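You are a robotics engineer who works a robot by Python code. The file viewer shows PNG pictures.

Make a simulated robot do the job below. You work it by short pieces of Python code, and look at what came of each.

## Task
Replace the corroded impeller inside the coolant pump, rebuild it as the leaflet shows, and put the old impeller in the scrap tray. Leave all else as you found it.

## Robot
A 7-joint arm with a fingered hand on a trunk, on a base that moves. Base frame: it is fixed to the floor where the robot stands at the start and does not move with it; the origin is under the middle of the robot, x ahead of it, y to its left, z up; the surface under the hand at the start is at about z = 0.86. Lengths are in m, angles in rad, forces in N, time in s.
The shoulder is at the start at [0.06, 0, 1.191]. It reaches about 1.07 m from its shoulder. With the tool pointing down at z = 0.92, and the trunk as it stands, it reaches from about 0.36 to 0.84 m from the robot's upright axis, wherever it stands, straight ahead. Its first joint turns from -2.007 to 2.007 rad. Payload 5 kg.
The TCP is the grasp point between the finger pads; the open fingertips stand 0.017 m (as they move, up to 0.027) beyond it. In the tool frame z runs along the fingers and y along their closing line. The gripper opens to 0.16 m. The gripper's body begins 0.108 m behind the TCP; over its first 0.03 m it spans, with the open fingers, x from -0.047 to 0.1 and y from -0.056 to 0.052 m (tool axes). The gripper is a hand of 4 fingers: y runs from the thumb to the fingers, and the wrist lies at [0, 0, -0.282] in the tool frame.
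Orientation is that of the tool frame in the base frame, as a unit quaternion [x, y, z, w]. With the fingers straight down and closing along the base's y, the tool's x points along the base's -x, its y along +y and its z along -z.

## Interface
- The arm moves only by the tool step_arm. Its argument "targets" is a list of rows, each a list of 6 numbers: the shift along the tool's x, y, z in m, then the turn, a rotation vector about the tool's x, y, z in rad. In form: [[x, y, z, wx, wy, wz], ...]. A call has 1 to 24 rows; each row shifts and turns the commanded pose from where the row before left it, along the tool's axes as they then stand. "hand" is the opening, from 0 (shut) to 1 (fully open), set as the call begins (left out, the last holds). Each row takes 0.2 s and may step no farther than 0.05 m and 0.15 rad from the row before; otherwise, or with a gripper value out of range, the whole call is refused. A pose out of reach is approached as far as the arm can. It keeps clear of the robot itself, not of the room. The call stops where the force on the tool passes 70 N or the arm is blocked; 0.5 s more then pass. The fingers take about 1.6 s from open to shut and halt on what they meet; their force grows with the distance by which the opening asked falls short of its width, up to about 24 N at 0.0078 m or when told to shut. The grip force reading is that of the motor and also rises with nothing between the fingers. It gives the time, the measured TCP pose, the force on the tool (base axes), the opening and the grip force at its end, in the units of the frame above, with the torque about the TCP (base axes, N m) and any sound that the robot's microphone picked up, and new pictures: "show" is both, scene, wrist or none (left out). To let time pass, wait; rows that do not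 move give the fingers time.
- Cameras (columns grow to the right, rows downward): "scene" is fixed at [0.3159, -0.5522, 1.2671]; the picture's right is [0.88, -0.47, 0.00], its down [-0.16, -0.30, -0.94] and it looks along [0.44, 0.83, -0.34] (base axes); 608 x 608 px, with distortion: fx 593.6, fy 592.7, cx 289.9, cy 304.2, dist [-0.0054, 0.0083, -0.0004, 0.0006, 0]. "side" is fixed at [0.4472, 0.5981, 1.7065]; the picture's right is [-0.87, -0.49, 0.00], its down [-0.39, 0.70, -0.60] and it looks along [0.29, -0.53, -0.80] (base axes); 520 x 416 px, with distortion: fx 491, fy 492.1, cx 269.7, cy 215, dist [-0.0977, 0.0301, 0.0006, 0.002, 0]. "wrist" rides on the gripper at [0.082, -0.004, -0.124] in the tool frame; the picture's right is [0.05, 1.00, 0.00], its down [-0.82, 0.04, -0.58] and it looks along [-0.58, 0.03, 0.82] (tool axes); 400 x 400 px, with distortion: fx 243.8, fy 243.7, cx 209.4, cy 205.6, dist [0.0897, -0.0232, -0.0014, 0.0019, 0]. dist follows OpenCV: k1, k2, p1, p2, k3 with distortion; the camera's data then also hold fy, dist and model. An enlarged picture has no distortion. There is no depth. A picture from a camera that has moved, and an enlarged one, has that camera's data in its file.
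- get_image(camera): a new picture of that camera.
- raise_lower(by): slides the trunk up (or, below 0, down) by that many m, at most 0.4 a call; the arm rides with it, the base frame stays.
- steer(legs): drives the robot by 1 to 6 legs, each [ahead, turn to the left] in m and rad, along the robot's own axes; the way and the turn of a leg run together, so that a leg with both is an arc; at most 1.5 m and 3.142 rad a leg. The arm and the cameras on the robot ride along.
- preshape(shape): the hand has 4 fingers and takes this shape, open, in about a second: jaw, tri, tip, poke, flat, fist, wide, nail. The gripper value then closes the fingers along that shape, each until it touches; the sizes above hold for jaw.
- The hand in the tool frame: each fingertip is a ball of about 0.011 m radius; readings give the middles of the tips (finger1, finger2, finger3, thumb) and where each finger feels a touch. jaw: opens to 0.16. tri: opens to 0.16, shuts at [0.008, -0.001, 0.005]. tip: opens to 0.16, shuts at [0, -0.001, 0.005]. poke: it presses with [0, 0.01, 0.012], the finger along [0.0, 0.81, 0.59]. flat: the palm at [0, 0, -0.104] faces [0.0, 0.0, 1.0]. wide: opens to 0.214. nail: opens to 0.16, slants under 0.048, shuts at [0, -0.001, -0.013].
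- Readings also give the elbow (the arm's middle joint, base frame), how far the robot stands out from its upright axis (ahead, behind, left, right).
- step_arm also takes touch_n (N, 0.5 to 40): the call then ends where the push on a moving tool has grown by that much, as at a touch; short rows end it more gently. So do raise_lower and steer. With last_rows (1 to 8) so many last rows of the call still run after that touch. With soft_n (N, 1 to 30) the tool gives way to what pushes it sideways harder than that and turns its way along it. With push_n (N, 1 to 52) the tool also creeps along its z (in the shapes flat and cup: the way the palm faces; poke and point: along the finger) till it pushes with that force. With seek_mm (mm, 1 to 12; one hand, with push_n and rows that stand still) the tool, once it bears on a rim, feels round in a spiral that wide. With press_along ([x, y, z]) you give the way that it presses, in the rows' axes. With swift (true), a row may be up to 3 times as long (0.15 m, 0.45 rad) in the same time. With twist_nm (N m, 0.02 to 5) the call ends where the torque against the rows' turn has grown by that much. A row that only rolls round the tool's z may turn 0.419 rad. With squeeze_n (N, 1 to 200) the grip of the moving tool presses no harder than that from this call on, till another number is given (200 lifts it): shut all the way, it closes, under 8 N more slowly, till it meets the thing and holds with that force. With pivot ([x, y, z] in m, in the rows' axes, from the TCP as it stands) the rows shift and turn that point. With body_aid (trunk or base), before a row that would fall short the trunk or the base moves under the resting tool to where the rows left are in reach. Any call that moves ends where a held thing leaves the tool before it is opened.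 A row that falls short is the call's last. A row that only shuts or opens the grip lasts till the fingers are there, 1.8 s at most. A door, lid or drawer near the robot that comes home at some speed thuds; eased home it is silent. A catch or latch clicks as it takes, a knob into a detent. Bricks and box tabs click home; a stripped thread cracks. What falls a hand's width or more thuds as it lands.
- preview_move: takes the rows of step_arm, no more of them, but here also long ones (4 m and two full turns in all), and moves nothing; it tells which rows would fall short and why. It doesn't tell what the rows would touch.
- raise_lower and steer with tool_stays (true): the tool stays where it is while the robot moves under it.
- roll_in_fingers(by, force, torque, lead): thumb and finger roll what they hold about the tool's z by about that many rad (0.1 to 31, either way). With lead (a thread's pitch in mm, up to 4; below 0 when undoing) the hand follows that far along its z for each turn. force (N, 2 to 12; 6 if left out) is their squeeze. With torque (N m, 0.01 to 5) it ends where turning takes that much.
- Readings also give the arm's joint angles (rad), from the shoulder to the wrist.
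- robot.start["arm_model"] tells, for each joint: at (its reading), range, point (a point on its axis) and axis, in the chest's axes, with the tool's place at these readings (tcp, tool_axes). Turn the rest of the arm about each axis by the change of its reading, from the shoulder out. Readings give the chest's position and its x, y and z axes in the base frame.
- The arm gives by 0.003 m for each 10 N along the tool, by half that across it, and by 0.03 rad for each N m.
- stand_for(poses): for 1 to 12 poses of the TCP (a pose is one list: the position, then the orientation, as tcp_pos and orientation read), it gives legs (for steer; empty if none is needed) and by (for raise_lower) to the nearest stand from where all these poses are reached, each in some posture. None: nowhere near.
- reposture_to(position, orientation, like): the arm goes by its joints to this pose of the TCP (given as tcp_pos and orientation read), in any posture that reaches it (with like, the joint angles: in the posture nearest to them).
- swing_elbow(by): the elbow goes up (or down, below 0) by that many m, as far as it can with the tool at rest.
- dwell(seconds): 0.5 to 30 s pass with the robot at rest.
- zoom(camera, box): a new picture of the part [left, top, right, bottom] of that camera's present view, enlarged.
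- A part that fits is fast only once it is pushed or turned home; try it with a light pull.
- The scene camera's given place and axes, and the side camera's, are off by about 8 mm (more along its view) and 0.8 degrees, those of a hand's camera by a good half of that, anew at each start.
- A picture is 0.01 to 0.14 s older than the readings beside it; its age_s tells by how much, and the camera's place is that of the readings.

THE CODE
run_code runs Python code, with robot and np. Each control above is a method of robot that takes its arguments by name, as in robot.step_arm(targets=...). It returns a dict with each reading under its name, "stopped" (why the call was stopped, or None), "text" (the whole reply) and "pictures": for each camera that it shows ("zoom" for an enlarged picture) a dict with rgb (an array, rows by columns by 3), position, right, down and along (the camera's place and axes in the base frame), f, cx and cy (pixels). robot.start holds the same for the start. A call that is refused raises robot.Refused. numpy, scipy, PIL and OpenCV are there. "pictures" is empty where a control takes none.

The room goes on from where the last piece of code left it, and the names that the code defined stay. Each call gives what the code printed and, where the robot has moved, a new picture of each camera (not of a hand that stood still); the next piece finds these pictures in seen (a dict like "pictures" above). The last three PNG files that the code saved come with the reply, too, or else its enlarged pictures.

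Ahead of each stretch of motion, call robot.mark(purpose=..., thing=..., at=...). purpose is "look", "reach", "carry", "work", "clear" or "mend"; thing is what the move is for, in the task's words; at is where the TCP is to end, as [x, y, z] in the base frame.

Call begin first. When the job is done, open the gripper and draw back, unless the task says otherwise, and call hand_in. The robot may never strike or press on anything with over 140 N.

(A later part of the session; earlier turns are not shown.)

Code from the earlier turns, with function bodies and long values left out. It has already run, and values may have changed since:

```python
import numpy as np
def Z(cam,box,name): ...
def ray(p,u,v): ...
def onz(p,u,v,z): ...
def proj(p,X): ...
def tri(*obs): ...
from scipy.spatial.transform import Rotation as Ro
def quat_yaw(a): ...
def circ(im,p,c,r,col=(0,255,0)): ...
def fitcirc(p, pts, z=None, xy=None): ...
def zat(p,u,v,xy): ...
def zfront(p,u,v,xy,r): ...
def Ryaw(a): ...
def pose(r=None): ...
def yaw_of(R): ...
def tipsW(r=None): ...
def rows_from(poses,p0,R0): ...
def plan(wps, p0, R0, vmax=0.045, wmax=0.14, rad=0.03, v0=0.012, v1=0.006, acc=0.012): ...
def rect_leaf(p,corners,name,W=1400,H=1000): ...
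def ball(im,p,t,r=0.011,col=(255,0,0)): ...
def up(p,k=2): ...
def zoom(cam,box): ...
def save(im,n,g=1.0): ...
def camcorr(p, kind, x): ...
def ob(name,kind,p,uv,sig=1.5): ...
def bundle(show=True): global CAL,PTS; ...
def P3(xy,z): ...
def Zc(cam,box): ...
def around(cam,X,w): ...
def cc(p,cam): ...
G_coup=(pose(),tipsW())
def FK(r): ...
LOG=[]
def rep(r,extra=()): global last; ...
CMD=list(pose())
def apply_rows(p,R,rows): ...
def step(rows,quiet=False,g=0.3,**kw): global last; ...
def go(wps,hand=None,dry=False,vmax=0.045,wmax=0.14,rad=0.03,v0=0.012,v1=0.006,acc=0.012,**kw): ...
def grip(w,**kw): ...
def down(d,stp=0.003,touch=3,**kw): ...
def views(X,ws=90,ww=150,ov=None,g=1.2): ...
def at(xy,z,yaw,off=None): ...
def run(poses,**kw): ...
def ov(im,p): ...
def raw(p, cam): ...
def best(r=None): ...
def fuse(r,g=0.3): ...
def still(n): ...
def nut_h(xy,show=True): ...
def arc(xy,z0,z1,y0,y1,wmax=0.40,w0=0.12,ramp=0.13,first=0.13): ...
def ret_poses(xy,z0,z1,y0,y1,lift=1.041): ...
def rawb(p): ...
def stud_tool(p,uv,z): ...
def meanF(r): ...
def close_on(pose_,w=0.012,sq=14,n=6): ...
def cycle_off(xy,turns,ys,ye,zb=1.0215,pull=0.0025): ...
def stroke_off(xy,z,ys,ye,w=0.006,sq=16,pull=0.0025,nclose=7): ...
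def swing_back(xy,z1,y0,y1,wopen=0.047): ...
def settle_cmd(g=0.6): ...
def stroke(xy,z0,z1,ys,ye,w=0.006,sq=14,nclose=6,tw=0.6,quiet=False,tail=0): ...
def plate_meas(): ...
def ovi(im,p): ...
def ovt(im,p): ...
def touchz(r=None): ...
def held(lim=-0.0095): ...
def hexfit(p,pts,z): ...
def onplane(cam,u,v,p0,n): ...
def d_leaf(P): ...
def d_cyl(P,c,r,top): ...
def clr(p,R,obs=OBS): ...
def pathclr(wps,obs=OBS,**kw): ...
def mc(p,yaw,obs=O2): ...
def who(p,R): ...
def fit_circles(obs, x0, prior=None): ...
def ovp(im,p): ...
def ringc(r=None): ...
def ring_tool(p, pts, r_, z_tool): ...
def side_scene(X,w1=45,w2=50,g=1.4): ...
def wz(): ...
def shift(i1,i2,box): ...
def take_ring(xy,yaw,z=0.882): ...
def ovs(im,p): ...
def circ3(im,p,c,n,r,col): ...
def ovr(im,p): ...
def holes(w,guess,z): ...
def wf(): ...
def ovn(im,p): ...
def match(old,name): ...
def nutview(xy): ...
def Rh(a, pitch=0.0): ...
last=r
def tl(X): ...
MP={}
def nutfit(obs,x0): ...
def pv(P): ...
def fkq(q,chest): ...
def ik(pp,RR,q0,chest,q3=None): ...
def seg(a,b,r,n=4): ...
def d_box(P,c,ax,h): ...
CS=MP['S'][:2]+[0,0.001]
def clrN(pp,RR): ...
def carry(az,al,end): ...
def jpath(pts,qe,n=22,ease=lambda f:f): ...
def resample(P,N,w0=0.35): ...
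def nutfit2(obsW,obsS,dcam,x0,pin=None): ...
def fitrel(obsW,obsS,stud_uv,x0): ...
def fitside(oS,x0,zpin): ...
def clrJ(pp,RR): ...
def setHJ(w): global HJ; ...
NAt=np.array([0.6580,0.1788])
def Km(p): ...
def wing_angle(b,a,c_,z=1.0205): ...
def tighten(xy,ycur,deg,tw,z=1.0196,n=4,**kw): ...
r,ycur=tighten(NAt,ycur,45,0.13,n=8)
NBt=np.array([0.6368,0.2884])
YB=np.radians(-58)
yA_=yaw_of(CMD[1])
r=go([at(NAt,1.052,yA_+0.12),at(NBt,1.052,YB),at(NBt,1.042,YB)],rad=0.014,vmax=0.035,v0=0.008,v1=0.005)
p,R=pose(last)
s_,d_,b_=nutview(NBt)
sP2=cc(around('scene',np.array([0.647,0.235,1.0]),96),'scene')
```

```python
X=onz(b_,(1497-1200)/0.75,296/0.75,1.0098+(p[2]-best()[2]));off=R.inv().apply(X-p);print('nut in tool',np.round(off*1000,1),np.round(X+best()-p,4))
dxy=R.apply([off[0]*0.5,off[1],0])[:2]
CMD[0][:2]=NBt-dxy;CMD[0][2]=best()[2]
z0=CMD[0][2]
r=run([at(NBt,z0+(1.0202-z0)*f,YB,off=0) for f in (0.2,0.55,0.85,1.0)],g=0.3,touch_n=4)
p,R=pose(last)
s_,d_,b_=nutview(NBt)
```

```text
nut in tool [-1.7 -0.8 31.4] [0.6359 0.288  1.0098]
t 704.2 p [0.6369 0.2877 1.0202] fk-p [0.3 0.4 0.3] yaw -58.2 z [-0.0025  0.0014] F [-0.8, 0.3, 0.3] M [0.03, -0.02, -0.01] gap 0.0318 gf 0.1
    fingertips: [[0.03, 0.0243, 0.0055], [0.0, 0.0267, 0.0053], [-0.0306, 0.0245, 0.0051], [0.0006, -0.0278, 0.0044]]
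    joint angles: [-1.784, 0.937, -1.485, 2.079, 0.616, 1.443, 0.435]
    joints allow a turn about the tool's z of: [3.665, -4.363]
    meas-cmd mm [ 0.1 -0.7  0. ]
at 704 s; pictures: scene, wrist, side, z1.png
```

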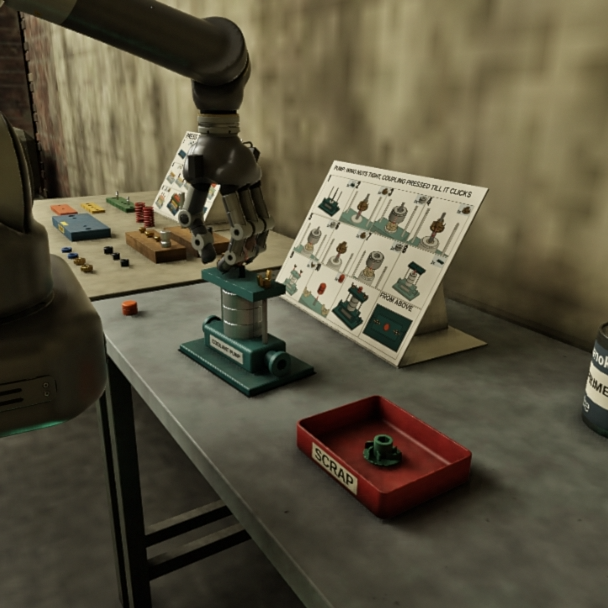

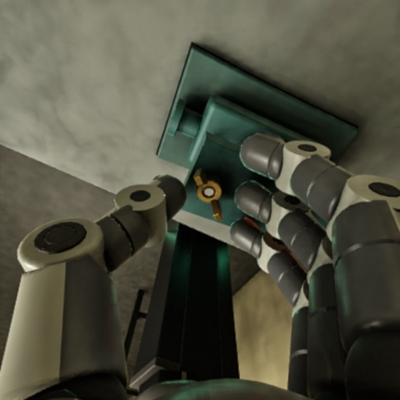

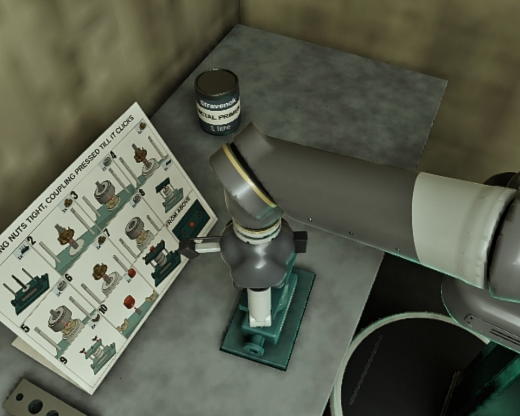

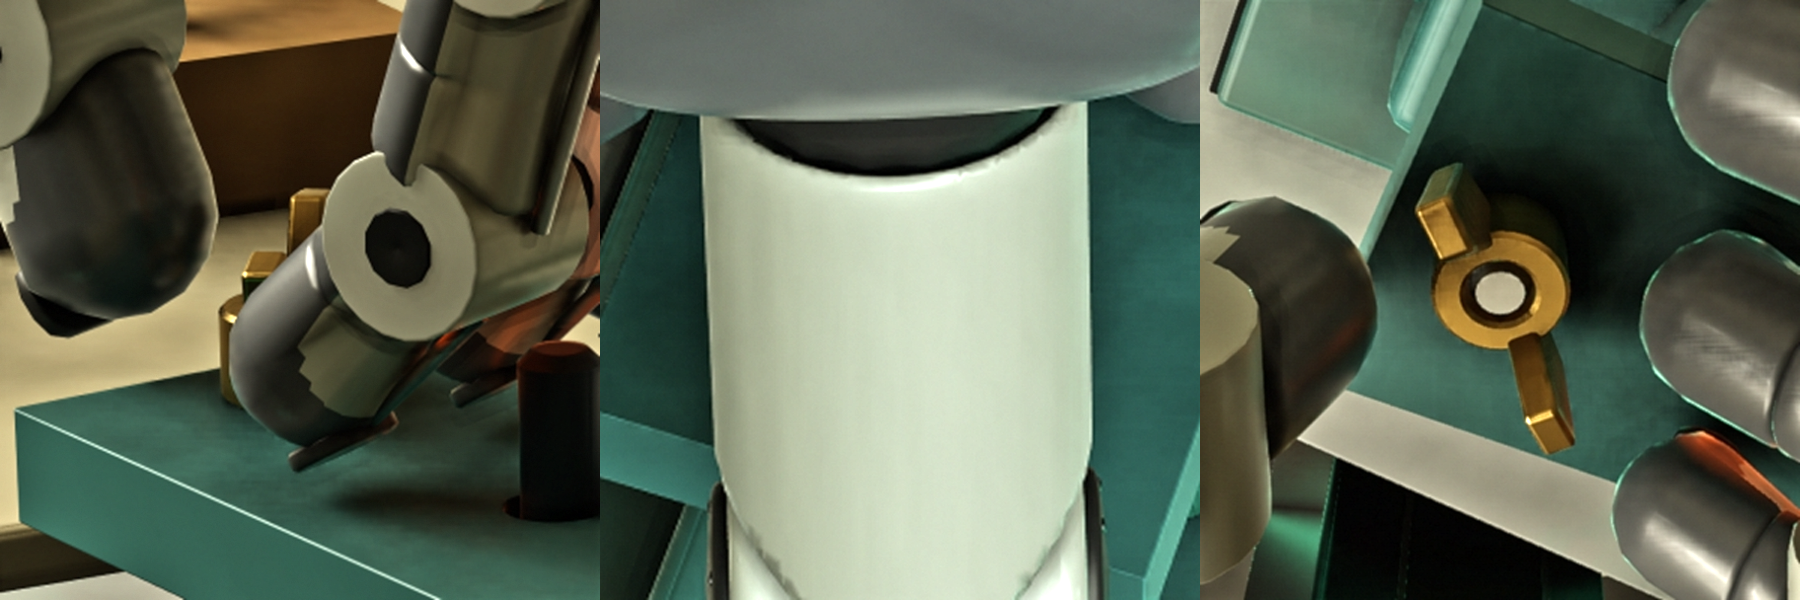

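```python
robot.mark(purpose='work',thing='wing nut',at=[float(NBt[0]),float(NBt[1]),1.0195])
CMD[0][:2]=NBt+R.apply([0,0.0008,0])[:2]+0.0005*np.array([np.cos(YB),np.sin(YB)])*0
r=step(rows_from([at(NBt,1.0196,YB,off=0)],*CMD)+still(2),hand=0.0105/0.16,squeeze_n=18,g=0,quiet=True);print(r['ft_force'],r['moment'],r['finger_force'],r['finger_gap'])
ycur=YB
r,ycur=tighten(NBt,ycur,70,0.24,z=1.0194,n=11)
print(np.degrees(ycur))
s_,d_,b_=nutview(NBt)
sP2=cc(around('scene',np.array([0.647,0.235,1.0]),96),'scene'); save(up(sP2)['rgb'],'z2',1.5)
```

```text
[-0.5, 0.5, 0.8] [0.01, 0.01, 0.03] 5.5 0.0129
t 707.0 p [0.6357 0.2876 1.0214] fk-p [-0.4 -0.5 -0.9] yaw -86.7 z [-0.0001  0.004 ] F [-2.5, -1.3, 0.4] M [-0.04, 0.01, 0.06] gap 0.012 gf 0.7
    fingertips: [[0.0296, 0.0159, 0.0056], [-0.0001, 0.0168, 0.0053], [-0.0301, 0.015, 0.0069], [0.0003, -0.0191, 0.0039]]
    touch: [-, [-0.006, 0.0108, 0.0069], -, [0.0081, -0.0105, 0.0038]]
    joint angles: [-1.801, 1.063, -1.571, 2.082, 0.654, 1.587, 0.815]
    joints allow a turn about the tool's z of: [3.142, -4.887]
    stopped in row 6: the torque grew by the amount asked; the commanded pose is now the measured one
    meas-cmd mm [-1.1 -0.3  2. ]
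-86.67776263927644
at 707 s; pictures: scene, wrist, side, z1.png, z2.png
```

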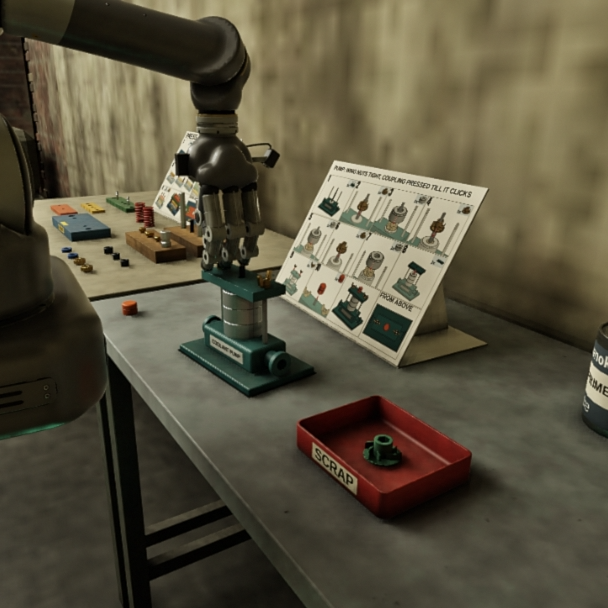

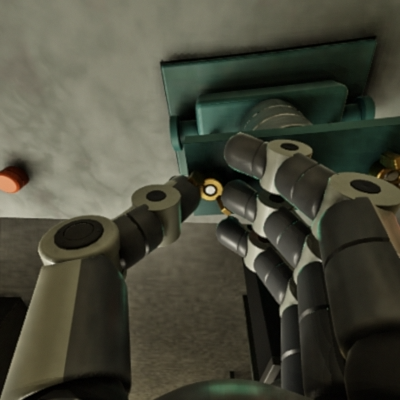

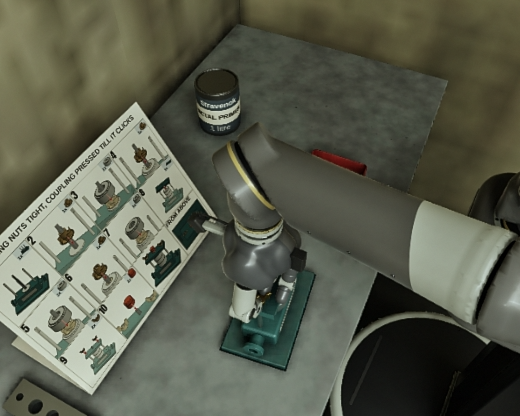

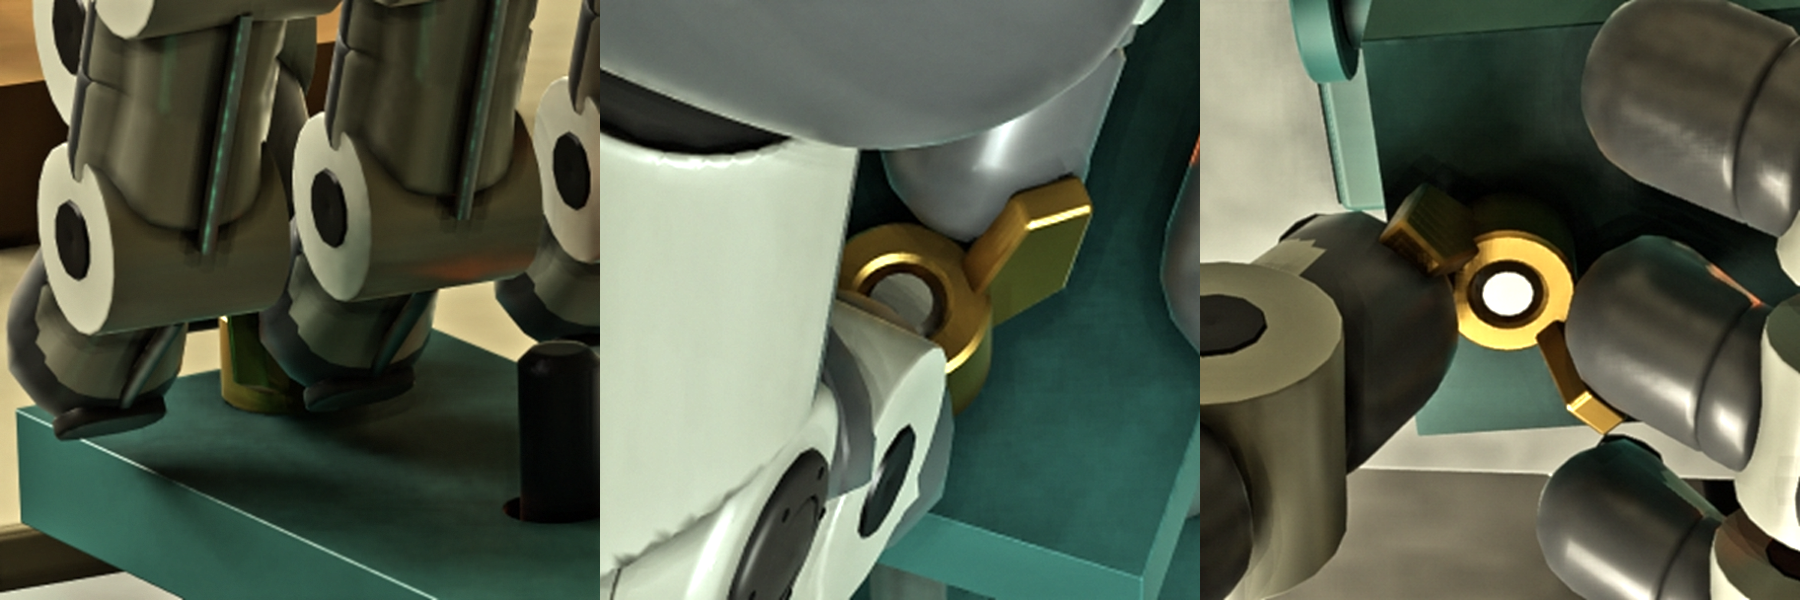

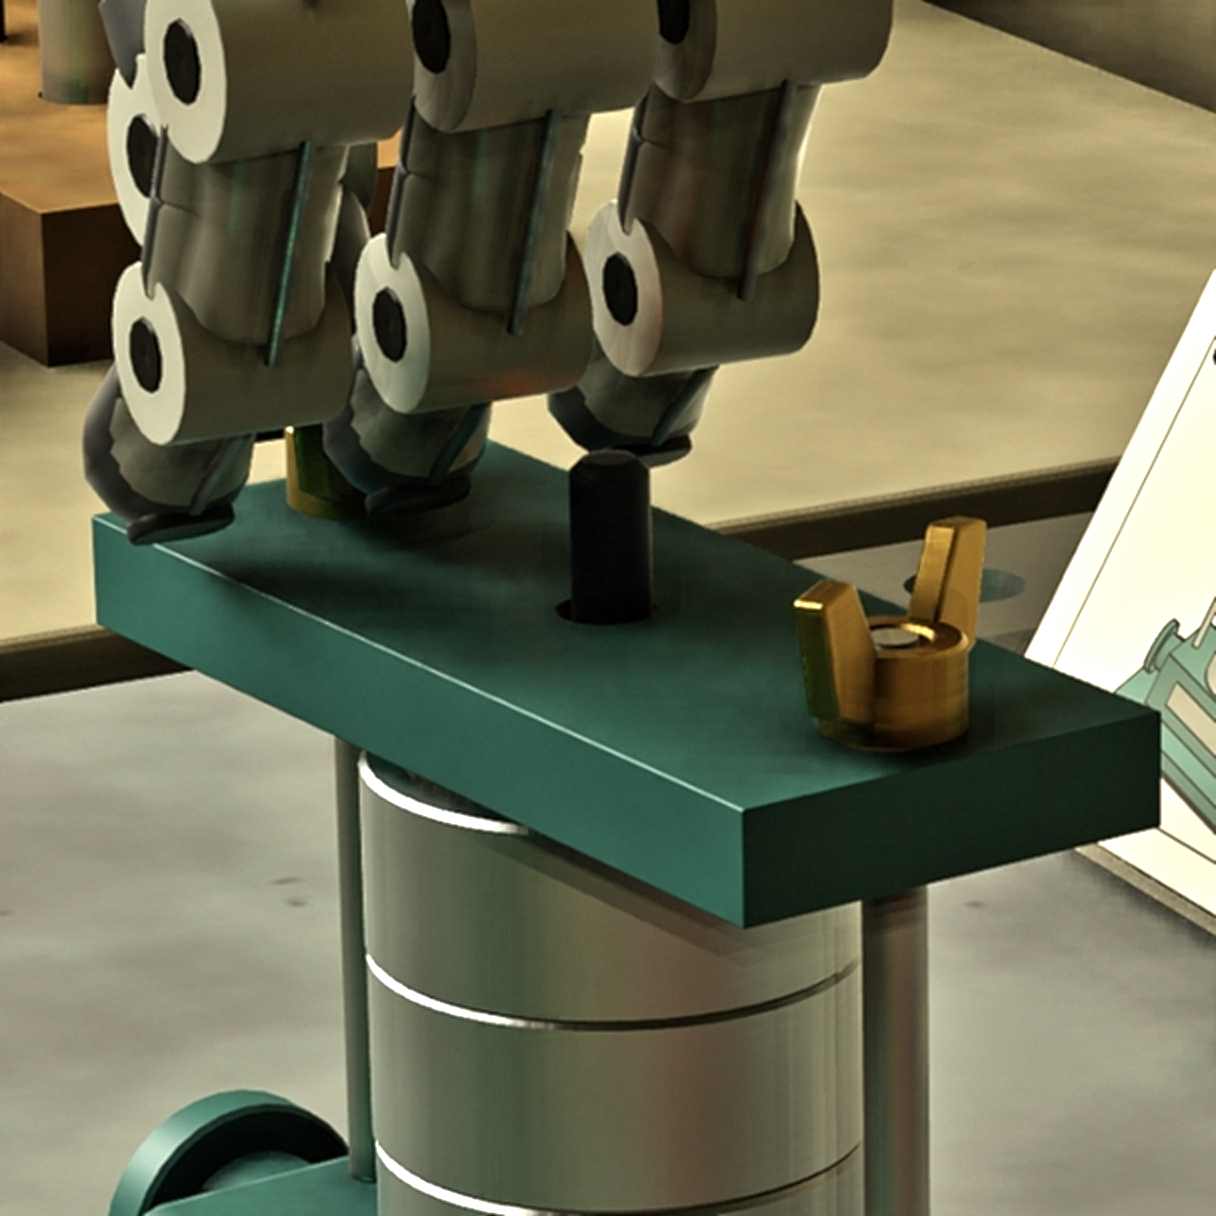

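```python
for L in LOG:
    if L['clock']<22: print(L['clock'],L['shape'],L['tcp_pos'],round(np.degrees(yaw_of(Ro.from_quat(L['orientation'])))),L['ft_force'],L['finger_gap'],L['finger_force'],(L['stopped'] or '')[:40],L.get('touch'),L['fingertips'])
print(G_coup)
PCp=np.array([0.5394,0.5304])
sc_=cc(around('scene',P3(PCp,0.872),50),'scene');im=sc_['rgb'].copy();circ(im,sc_,P3(PCp,0.883),0.014);circ(im,sc_,P3(PCp,0.861),0.014);save(im,'z1',1.4)
YC=np.radians(11)
P=[at(NBt,1.06,np.radians(-80)),at([0.60,0.40,],1.06,np.radians(-35)),at(PCp,0.98,np.radians(5)),at(PCp,0.92,YC),at(PCp,0.878,YC),at(PCp,0.95,YC),at([0.6,0.38],1.07,YC),at(CS,1.06,YC),at(CS,1.02,YC)]
print(pv(P))
sl=cc(around('scene',np.array([0.93,0.30,0.93]),130),'scene');save(up(sl)['rgb'],'z2',1.2)
```

```text
17.0 tip [0.5407, 0.5293, 0.8781] 10 [0.0, 0.7, -0.4] 0.0452 12.3  None [[0.0299, 0.1233, -0.0134], [-0.0004, 0.027, 0.0035], [-0.0302, 0.1223, -0.0126], [0.0001, -0.0356, 0.0028]]
19.1 tip [0.6008, 0.3817, 1.0707] 10 [0.1, -0.3, -0.1] 0.045 0.1  None [[0.03, 0.1237, -0.0158], [-0.0004, 0.0336, 0.0055], [-0.0306, 0.1254, -0.0147], [-0.0004, -0.0346, 0.0036]]
20.0 jaw [0.6008, 0.3819, 1.0706] 10 [-0.5, 0.5, 0.5] 0.1588 0.0  None [[0.0302, 0.091, 0.0064], [0.0001, 0.087, 0.0066], [-0.0301, 0.0919, 0.0057], [-0.0001, -0.0891, 0.0054]]
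21.9 jaw [0.6368, 0.2882, 1.0483] 10 [-0.2, -0.7, -0.4] 0.0515 0.1  None [[0.0296, 0.0293, 0.006], [0.0001, 0.03, 0.0074], [-0.0294, 0.0313, 0.0069], [0.0007, -0.0458, 0.0046]]
((array([0.6486, 0.2361, 1.0227]), Rotation.from_matrix(array([[-0.1748,  0.9846, -0.0031],
                            [ 0.9846,  0.1748,  0.0026],
                            [ 0.0031, -0.0026, -1.    ]]))), array([[0.75  , 0.2846, 1.0244],
       [0.6689, 0.2391, 1.0166],
       [0.7606, 0.2255, 1.024 ],
       [0.6246, 0.2312, 1.0186]]))
every row is in reach
at 707 s; pictures: scene, wrist, side, z1.png, z2.png
```

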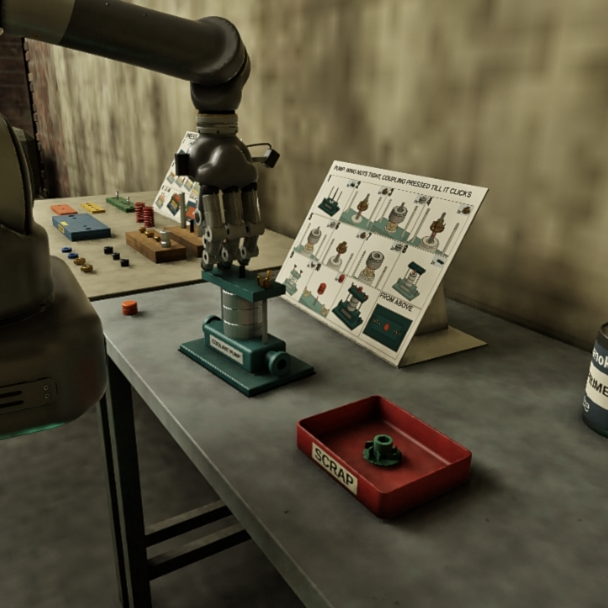

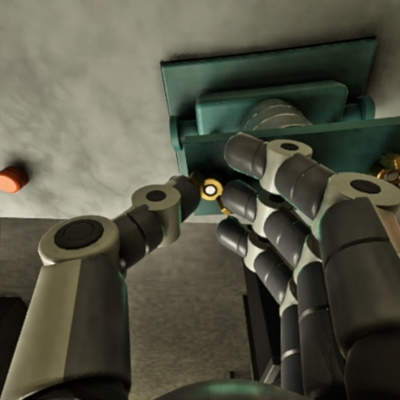

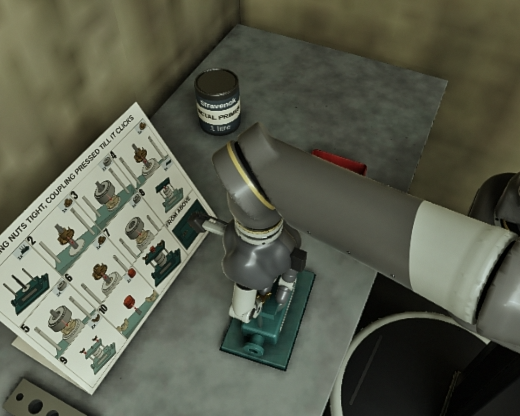

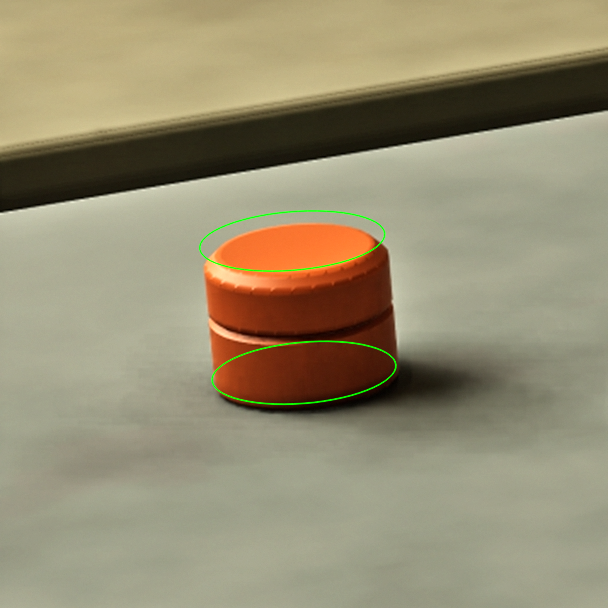

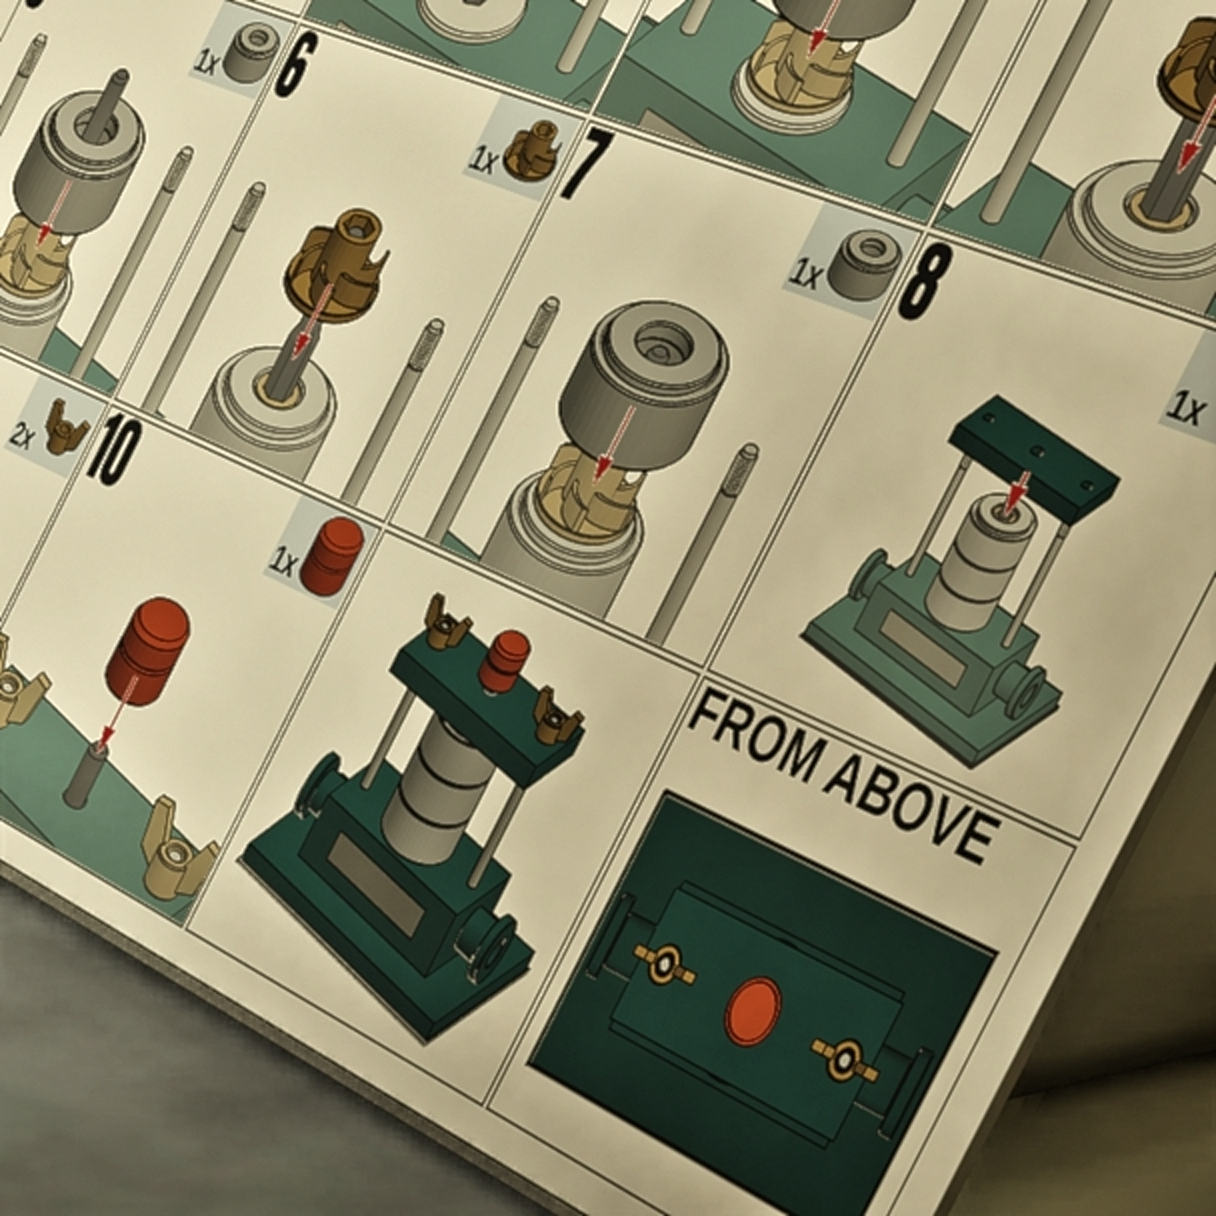

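```python
CMD[0],CMD[1]=best(),pose(last)[1]
yb_=yaw_of(CMD[1])
robot.mark(purpose='clear',thing='wing nut',at=[0.630,0.31,1.062])
r=step(rows_from([at(NBt,1.0212,yb_+0.05)],*CMD)+still(1),hand=0.030/0.16,g=0.2,quiet=True);print(r['finger_gap'],r['ft_force'],r['moment'])
r=go([at(NBt,1.052,yb_+0.10),at([0.628,0.315],1.064,np.radians(-68))],rad=0.014,vmax=0.035,v0=0.008,v1=0.01,quiet=True)
robot.mark(purpose='reach',thing='coupling',at=[float(PCp[0]),float(PCp[1]),0.915])
r=robot.preshape(shape='tip');last=r
wps=[at([0.585,0.44],1.06,np.radians(-25)),at(PCp+[0,-0.002],0.98,np.radians(6)),at(PCp+[0,-0.002],0.915,YC)]
r=go(wps,hand=0.046/0.16,squeeze_n=200,rad=0.05)
p,R=pose(last);print(r['elbow'])
bC=cc(up(around('wrist',P3(PCp,0.875),120)),'wrist');save(bC['rgb'],'z1',1.3)
sC=cc(around('scene',P3(PCp,0.895),70),'scene');save(sC['rgb'],'z2',1.4)
sP2=cc(around('scene',np.array([0.647,0.235,1.0]),96),'scene'); save(up(sP2)['rgb'],'z3',1.5)
```

```text
0.0211 [0.3, -0.2, -0.7] [-0.01, -0.02, -0.01]
t 713.6 p [0.5384 0.5291 0.915 ] fk-p [ 0.9 -1.1 -1.5] yaw 11.0 z [0.001  0.0044] F [0.0, -0.1, 0.5] M [-0.01, -0.01, 0.02] gap 0.0463 gf 0.0
    fingertips: [[0.0298, 0.1237, -0.0144], [-0.0002, 0.0333, 0.0052], [-0.0305, 0.122, -0.012], [-0.0005, -0.0361, 0.0042]]
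    joint angles: [-1.698, 0.906, -0.81, 1.663, 0.501, 1.087, 0.093]
    joints allow a turn about the tool's z of: [1.396, -4.189]
    meas-cmd mm [-1.5  0.6  0. ]
[0.2768, 0.3195, 1.4089]
at 714 s; pictures: scene, wrist, side, z1.png, z2.png, z3.png
```

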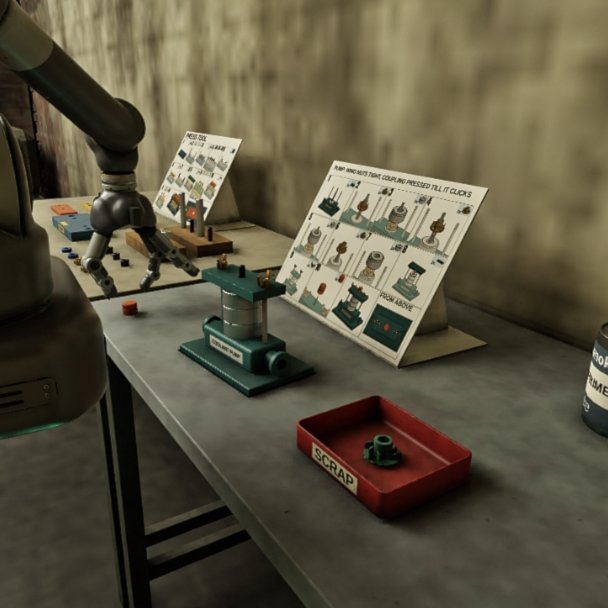

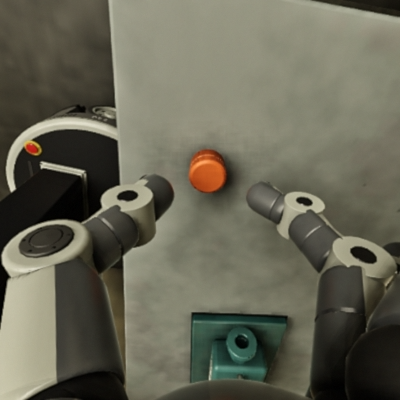

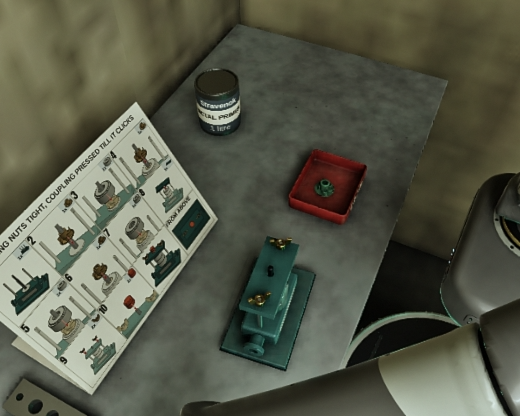

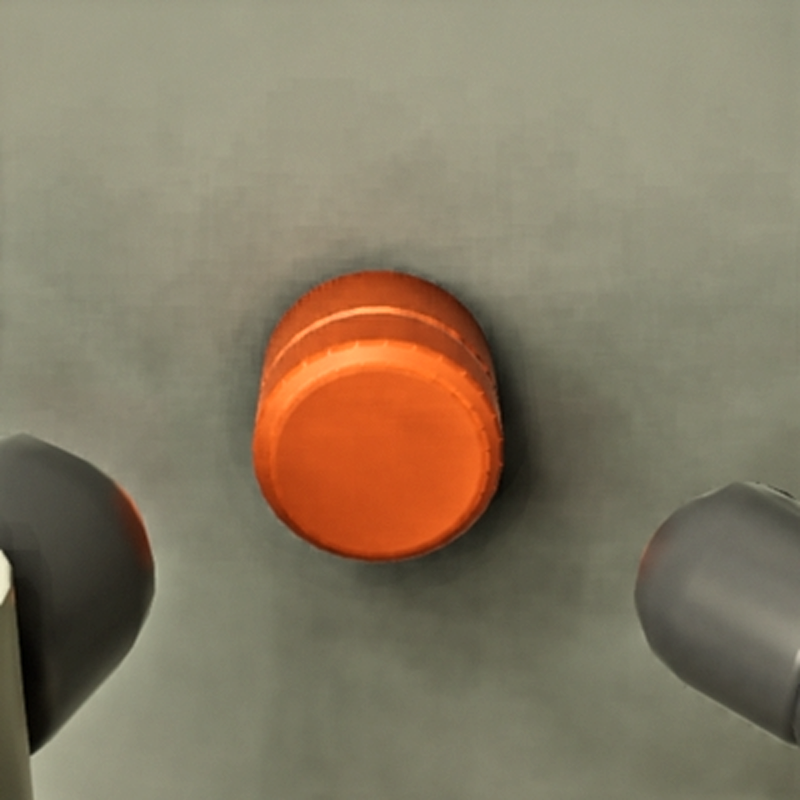

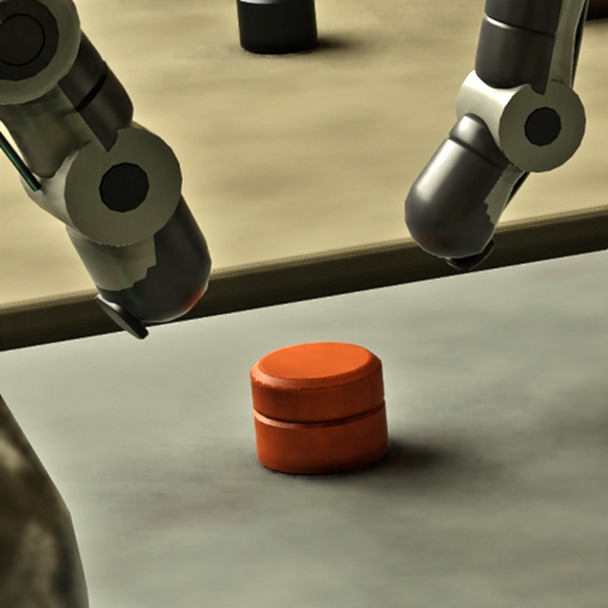

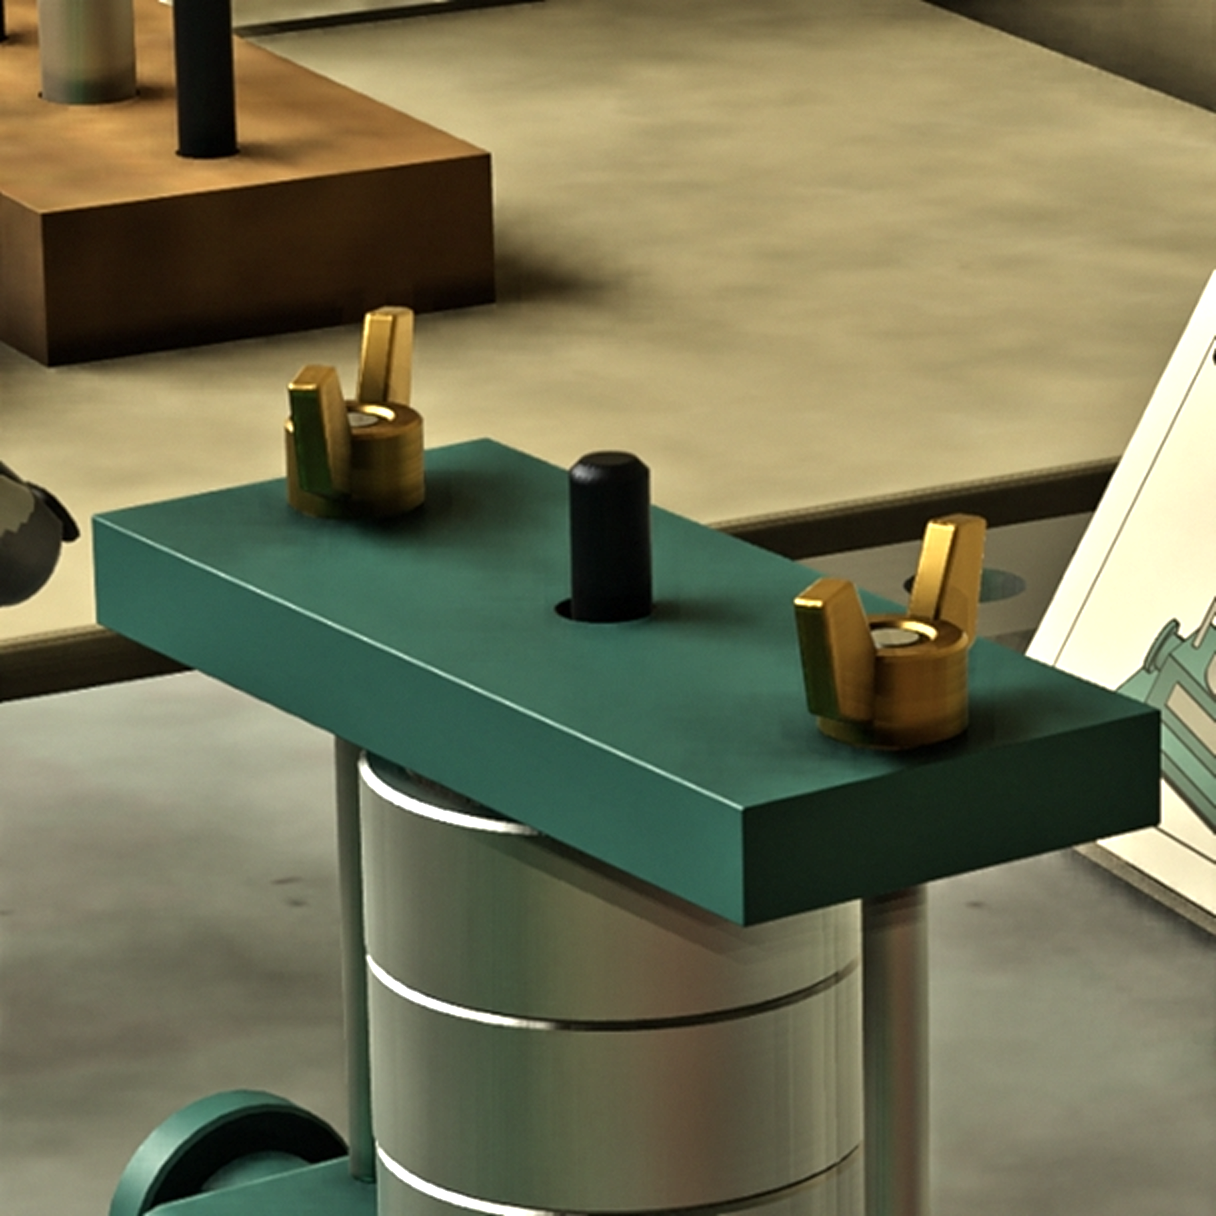

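```python
X1=onz(bC,379,459,0.882+(p[2]-best()[2]));Xt,e=tri((bC,379,459),(sC,316,361));print(np.round(X1,4),np.round(Xt,4),e,np.round(R.inv().apply(X1-p)*1000,1),np.round(R.inv().apply(Xt-p)*1000,1))
off=R.inv().apply(0.5*(X1+Xt)-p)
CMD[0],CMD[1]=best(),R
pg=CMD[0]+R.apply([off[0],off[1]+0.0004,0]);pg[2]=0.8795
robot.mark(purpose='reach',thing='coupling',at=[float(v) for v in pg])
r=go([(P3(pg,0.898),Ryaw(YC)),(pg,Ryaw(YC))],vmax=0.014,v0=0.006,v1=0.003,rad=0.006,g=0.2)
p,R=pose(last)
bC=cc(up(around('wrist',P3(PCp,0.875),120)),'wrist');save(bC['rgb'],'z1',1.3)
sC=cc(around('scene',P3(PCp,0.88),70),'scene');save(sC['rgb'],'z2',1.4)
```

```text
[0.5378 0.5264 0.883 ] [0.5385 0.5262 0.8828] [0.0006, 0.0006] [-2.6 -1.2 32. ] [-3.  -0.6 32.2]
t 714.8 p [0.5395 0.5258 0.881 ] fk-p [-0.4 -1.1 -1.7] yaw 11.0 z [0.0025 0.0031] F [-0.8, -0.9, -0.3] M [-0.02, -0.01, 0.01] gap 0.0463 gf 0.0
    fingertips: [[0.0298, 0.1237, -0.0144], [-0.0002, 0.0333, 0.0052], [-0.0305, 0.122, -0.012], [-0.0005, -0.0361, 0.0042]]
    joint angles: [-1.672, 0.951, -0.768, 1.669, 0.555, 1.026, 0.084]
    joints allow a turn about the tool's z of: [1.571, -4.189]
    meas-cmd mm [0.8 0.1 1.5]
at 715 s; pictures: scene, wrist, side, z1.png, z2.png
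```

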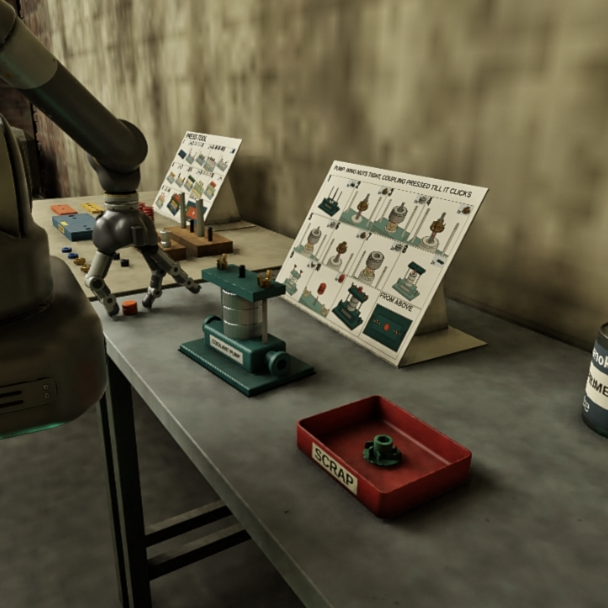

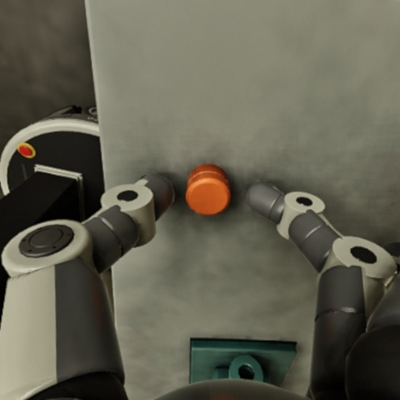

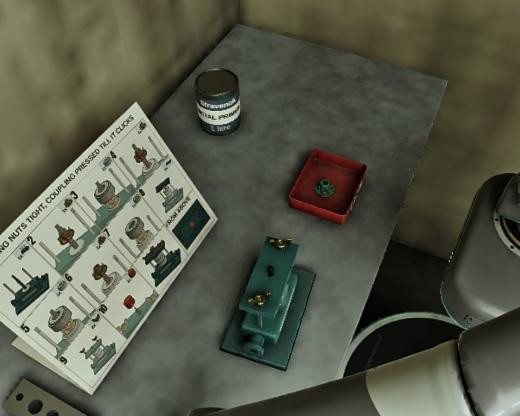

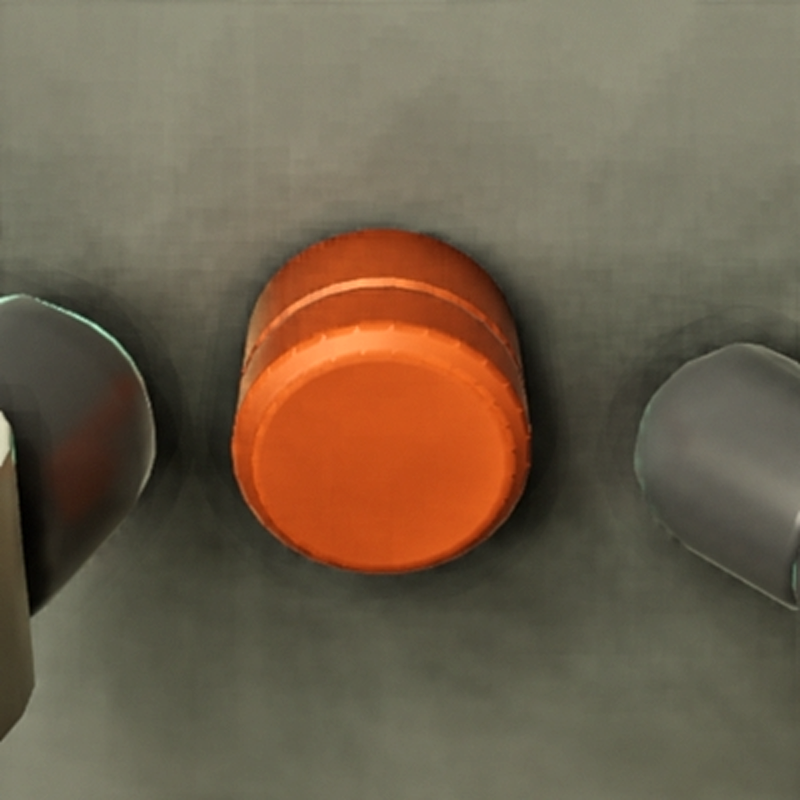

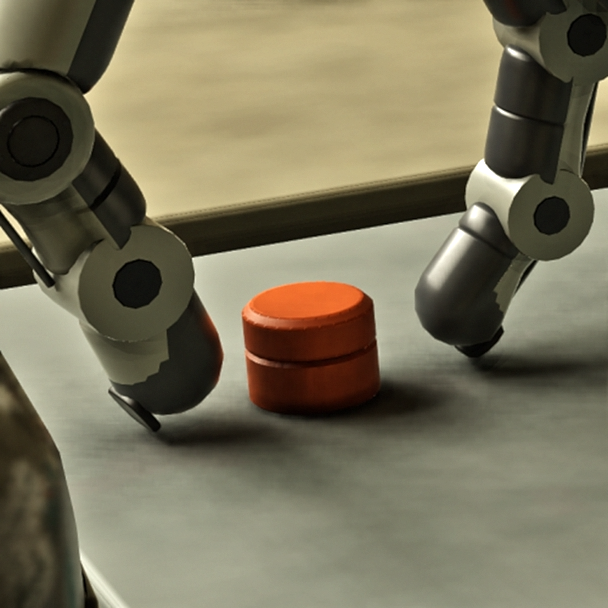

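```python
Xt,e=tri((bC,381,464),(sC,308,300));off=R.inv().apply(Xt-p);X1=onz(bC,381,464,0.882+(p[2]-best()[2]));off1=R.inv().apply(X1-p);print(np.round(off*1000,1),np.round(off1*1000,1),e)
o_=0.5*(off+off1)
r=step([[o_[0]*0.7,o_[1]+0.0004,0.0005,0,0,0]]+still(1),quiet=True,g=0) if abs(o_[0])>0.0015 else None
r=step(([[o_[0]*0.7,o_[1]+0.0004,0.0005,0,0,0]] if r is None else still(1))+still(4),hand=0.014/0.16,squeeze_n=200,g=0)
p,R=pose(last)
bC=cc(up(around('wrist',P3(PCp,0.875),120)),'wrist');save(bC['rgb'],'z1',1.3)
sC=cc(around('scene',P3(PCp,0.88),70),'scene');save(sC['rgb'],'z2',1.4)
```

```text
[ 1.2 -0.5 -1.4] [ 1.9 -1.2 -2. ] [0.0007, 0.0007]
t 717.4 p [0.5391 0.5274 0.8808] fk-p [ 0.3 -1.6 -1. ] yaw 11.0 z [0.001  0.0044] F [0.0, 0.7, -1.0] M [0.03, 0.02, 0.04] gap 0.0251 gf 24.3
    mean force: [-0.04, 0.09, 0.07]
    fingertips: [[0.0297, 0.0971, 0.0038], [-0.0001, 0.0204, 0.0047], [-0.0302, 0.1032, 0.0018], [0.0, -0.0238, 0.0028]]
    touch: [-, [-0.0003, 0.0146, 0.0045], -, [0.0011, -0.0142, 0.003]]
    joint angles: [-1.672, 0.951, -0.768, 1.667, 0.555, 1.025, 0.086]
    joints allow a turn about the tool's z of: [1.571, -4.189]
    meas-cmd mm [1.  0.8 1.7]
at 717 s; pictures: scene, wrist, side, z1.png, z2.png
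```

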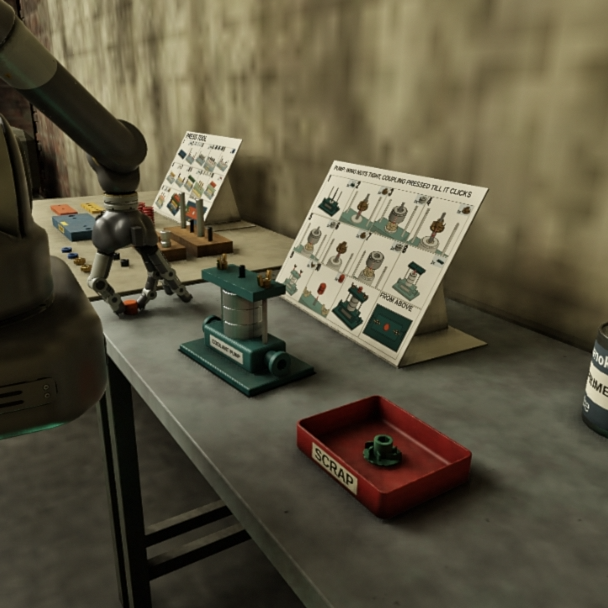

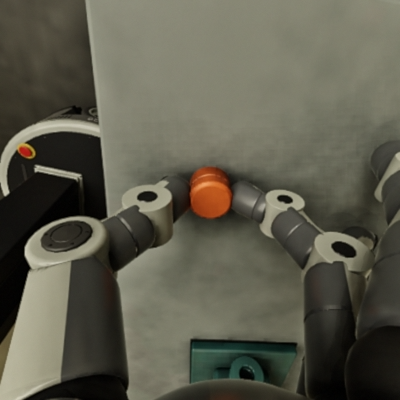

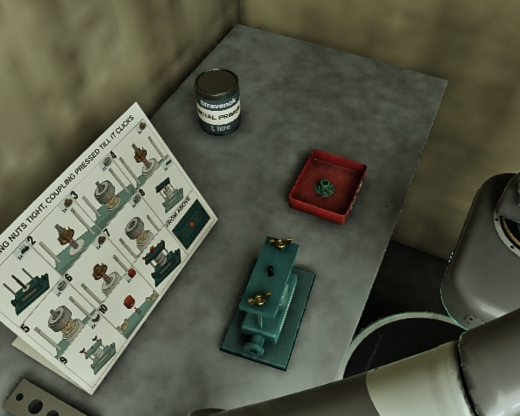

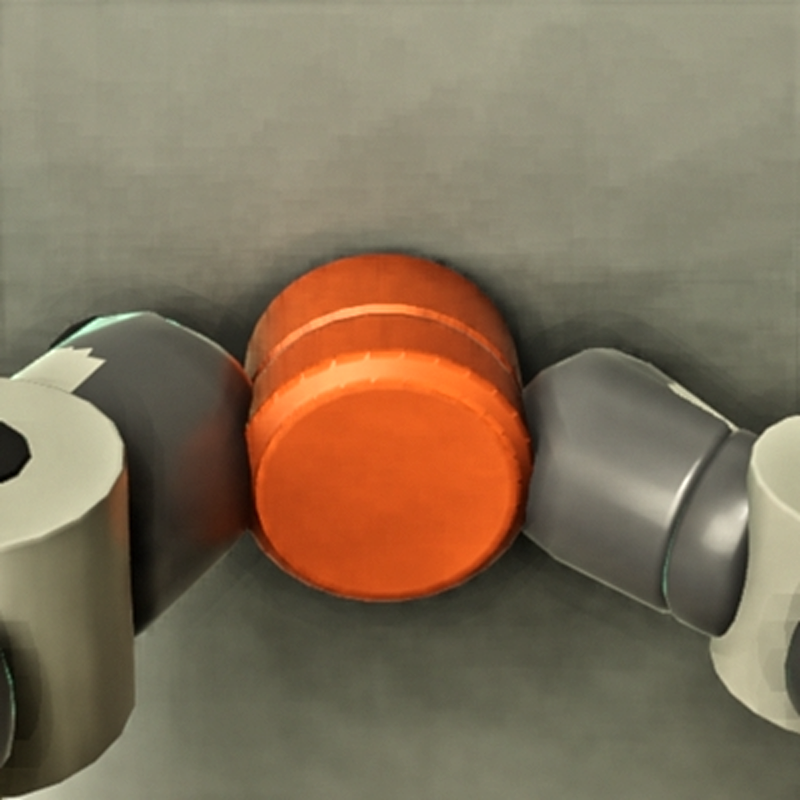

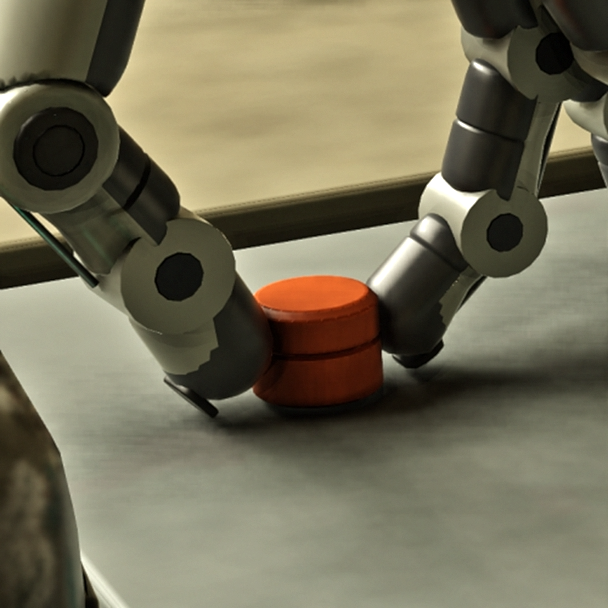

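```python
CSt=MP['S'][:2]+np.array([0.0003,0.0006])
robot.mark(purpose='carry',thing='coupling',at=[float(CSt[0]),float(CSt[1]),1.044])
p0=CMD[0].copy();RC=Ryaw(YC)
r=go([(P3(p0,0.97),RC),(np.array([0.585,0.40,1.072]),RC),(P3(CSt,1.072),RC),(P3(CSt,1.044),RC)],rad=0.05,v0=0.008,v1=0.004,g=0.3)
p,R=pose(last);print(r['elbow'])
SS=MP['S']
dC,sC=side_scene(SS+[0,0,0.01],60,60)
bC=cc(up(around('wrist',SS+[0,0,0.012],130)),'wrist');save(bC['rgb'],'z3',1.3)
```

```text
t 720.6 p [0.6463 0.2365 1.0475] fk-p [-0.4 -1.8 -1.1] yaw 11.0 z [-0.0025 -0.0031] F [0.3, 0.6, -1.5] M [0.01, -0.01, -0.02] gap 0.0251 gf 23.8
    fingertips: [[0.03, 0.0953, 0.0033], [-0.0001, 0.0204, 0.0047], [-0.0302, 0.1032, 0.0018], [0.0, -0.0238, 0.0028]]
    touch: [-, [-0.0001, 0.0137, 0.0055], -, [0.0005, -0.0138, 0.0032]]
    joint angles: [-1.518, 0.347, -1.059, 2.119, 0.108, 1.044, -0.241]
    joints allow a turn about the tool's z of: [4.887, -2.967]
    meas-cmd mm [-0.9  2.9  3.5]
[0.3317, 0.1507, 1.5495]
at 721 s; pictures: scene, wrist, side, z1.png, z2.png, z3.png
```

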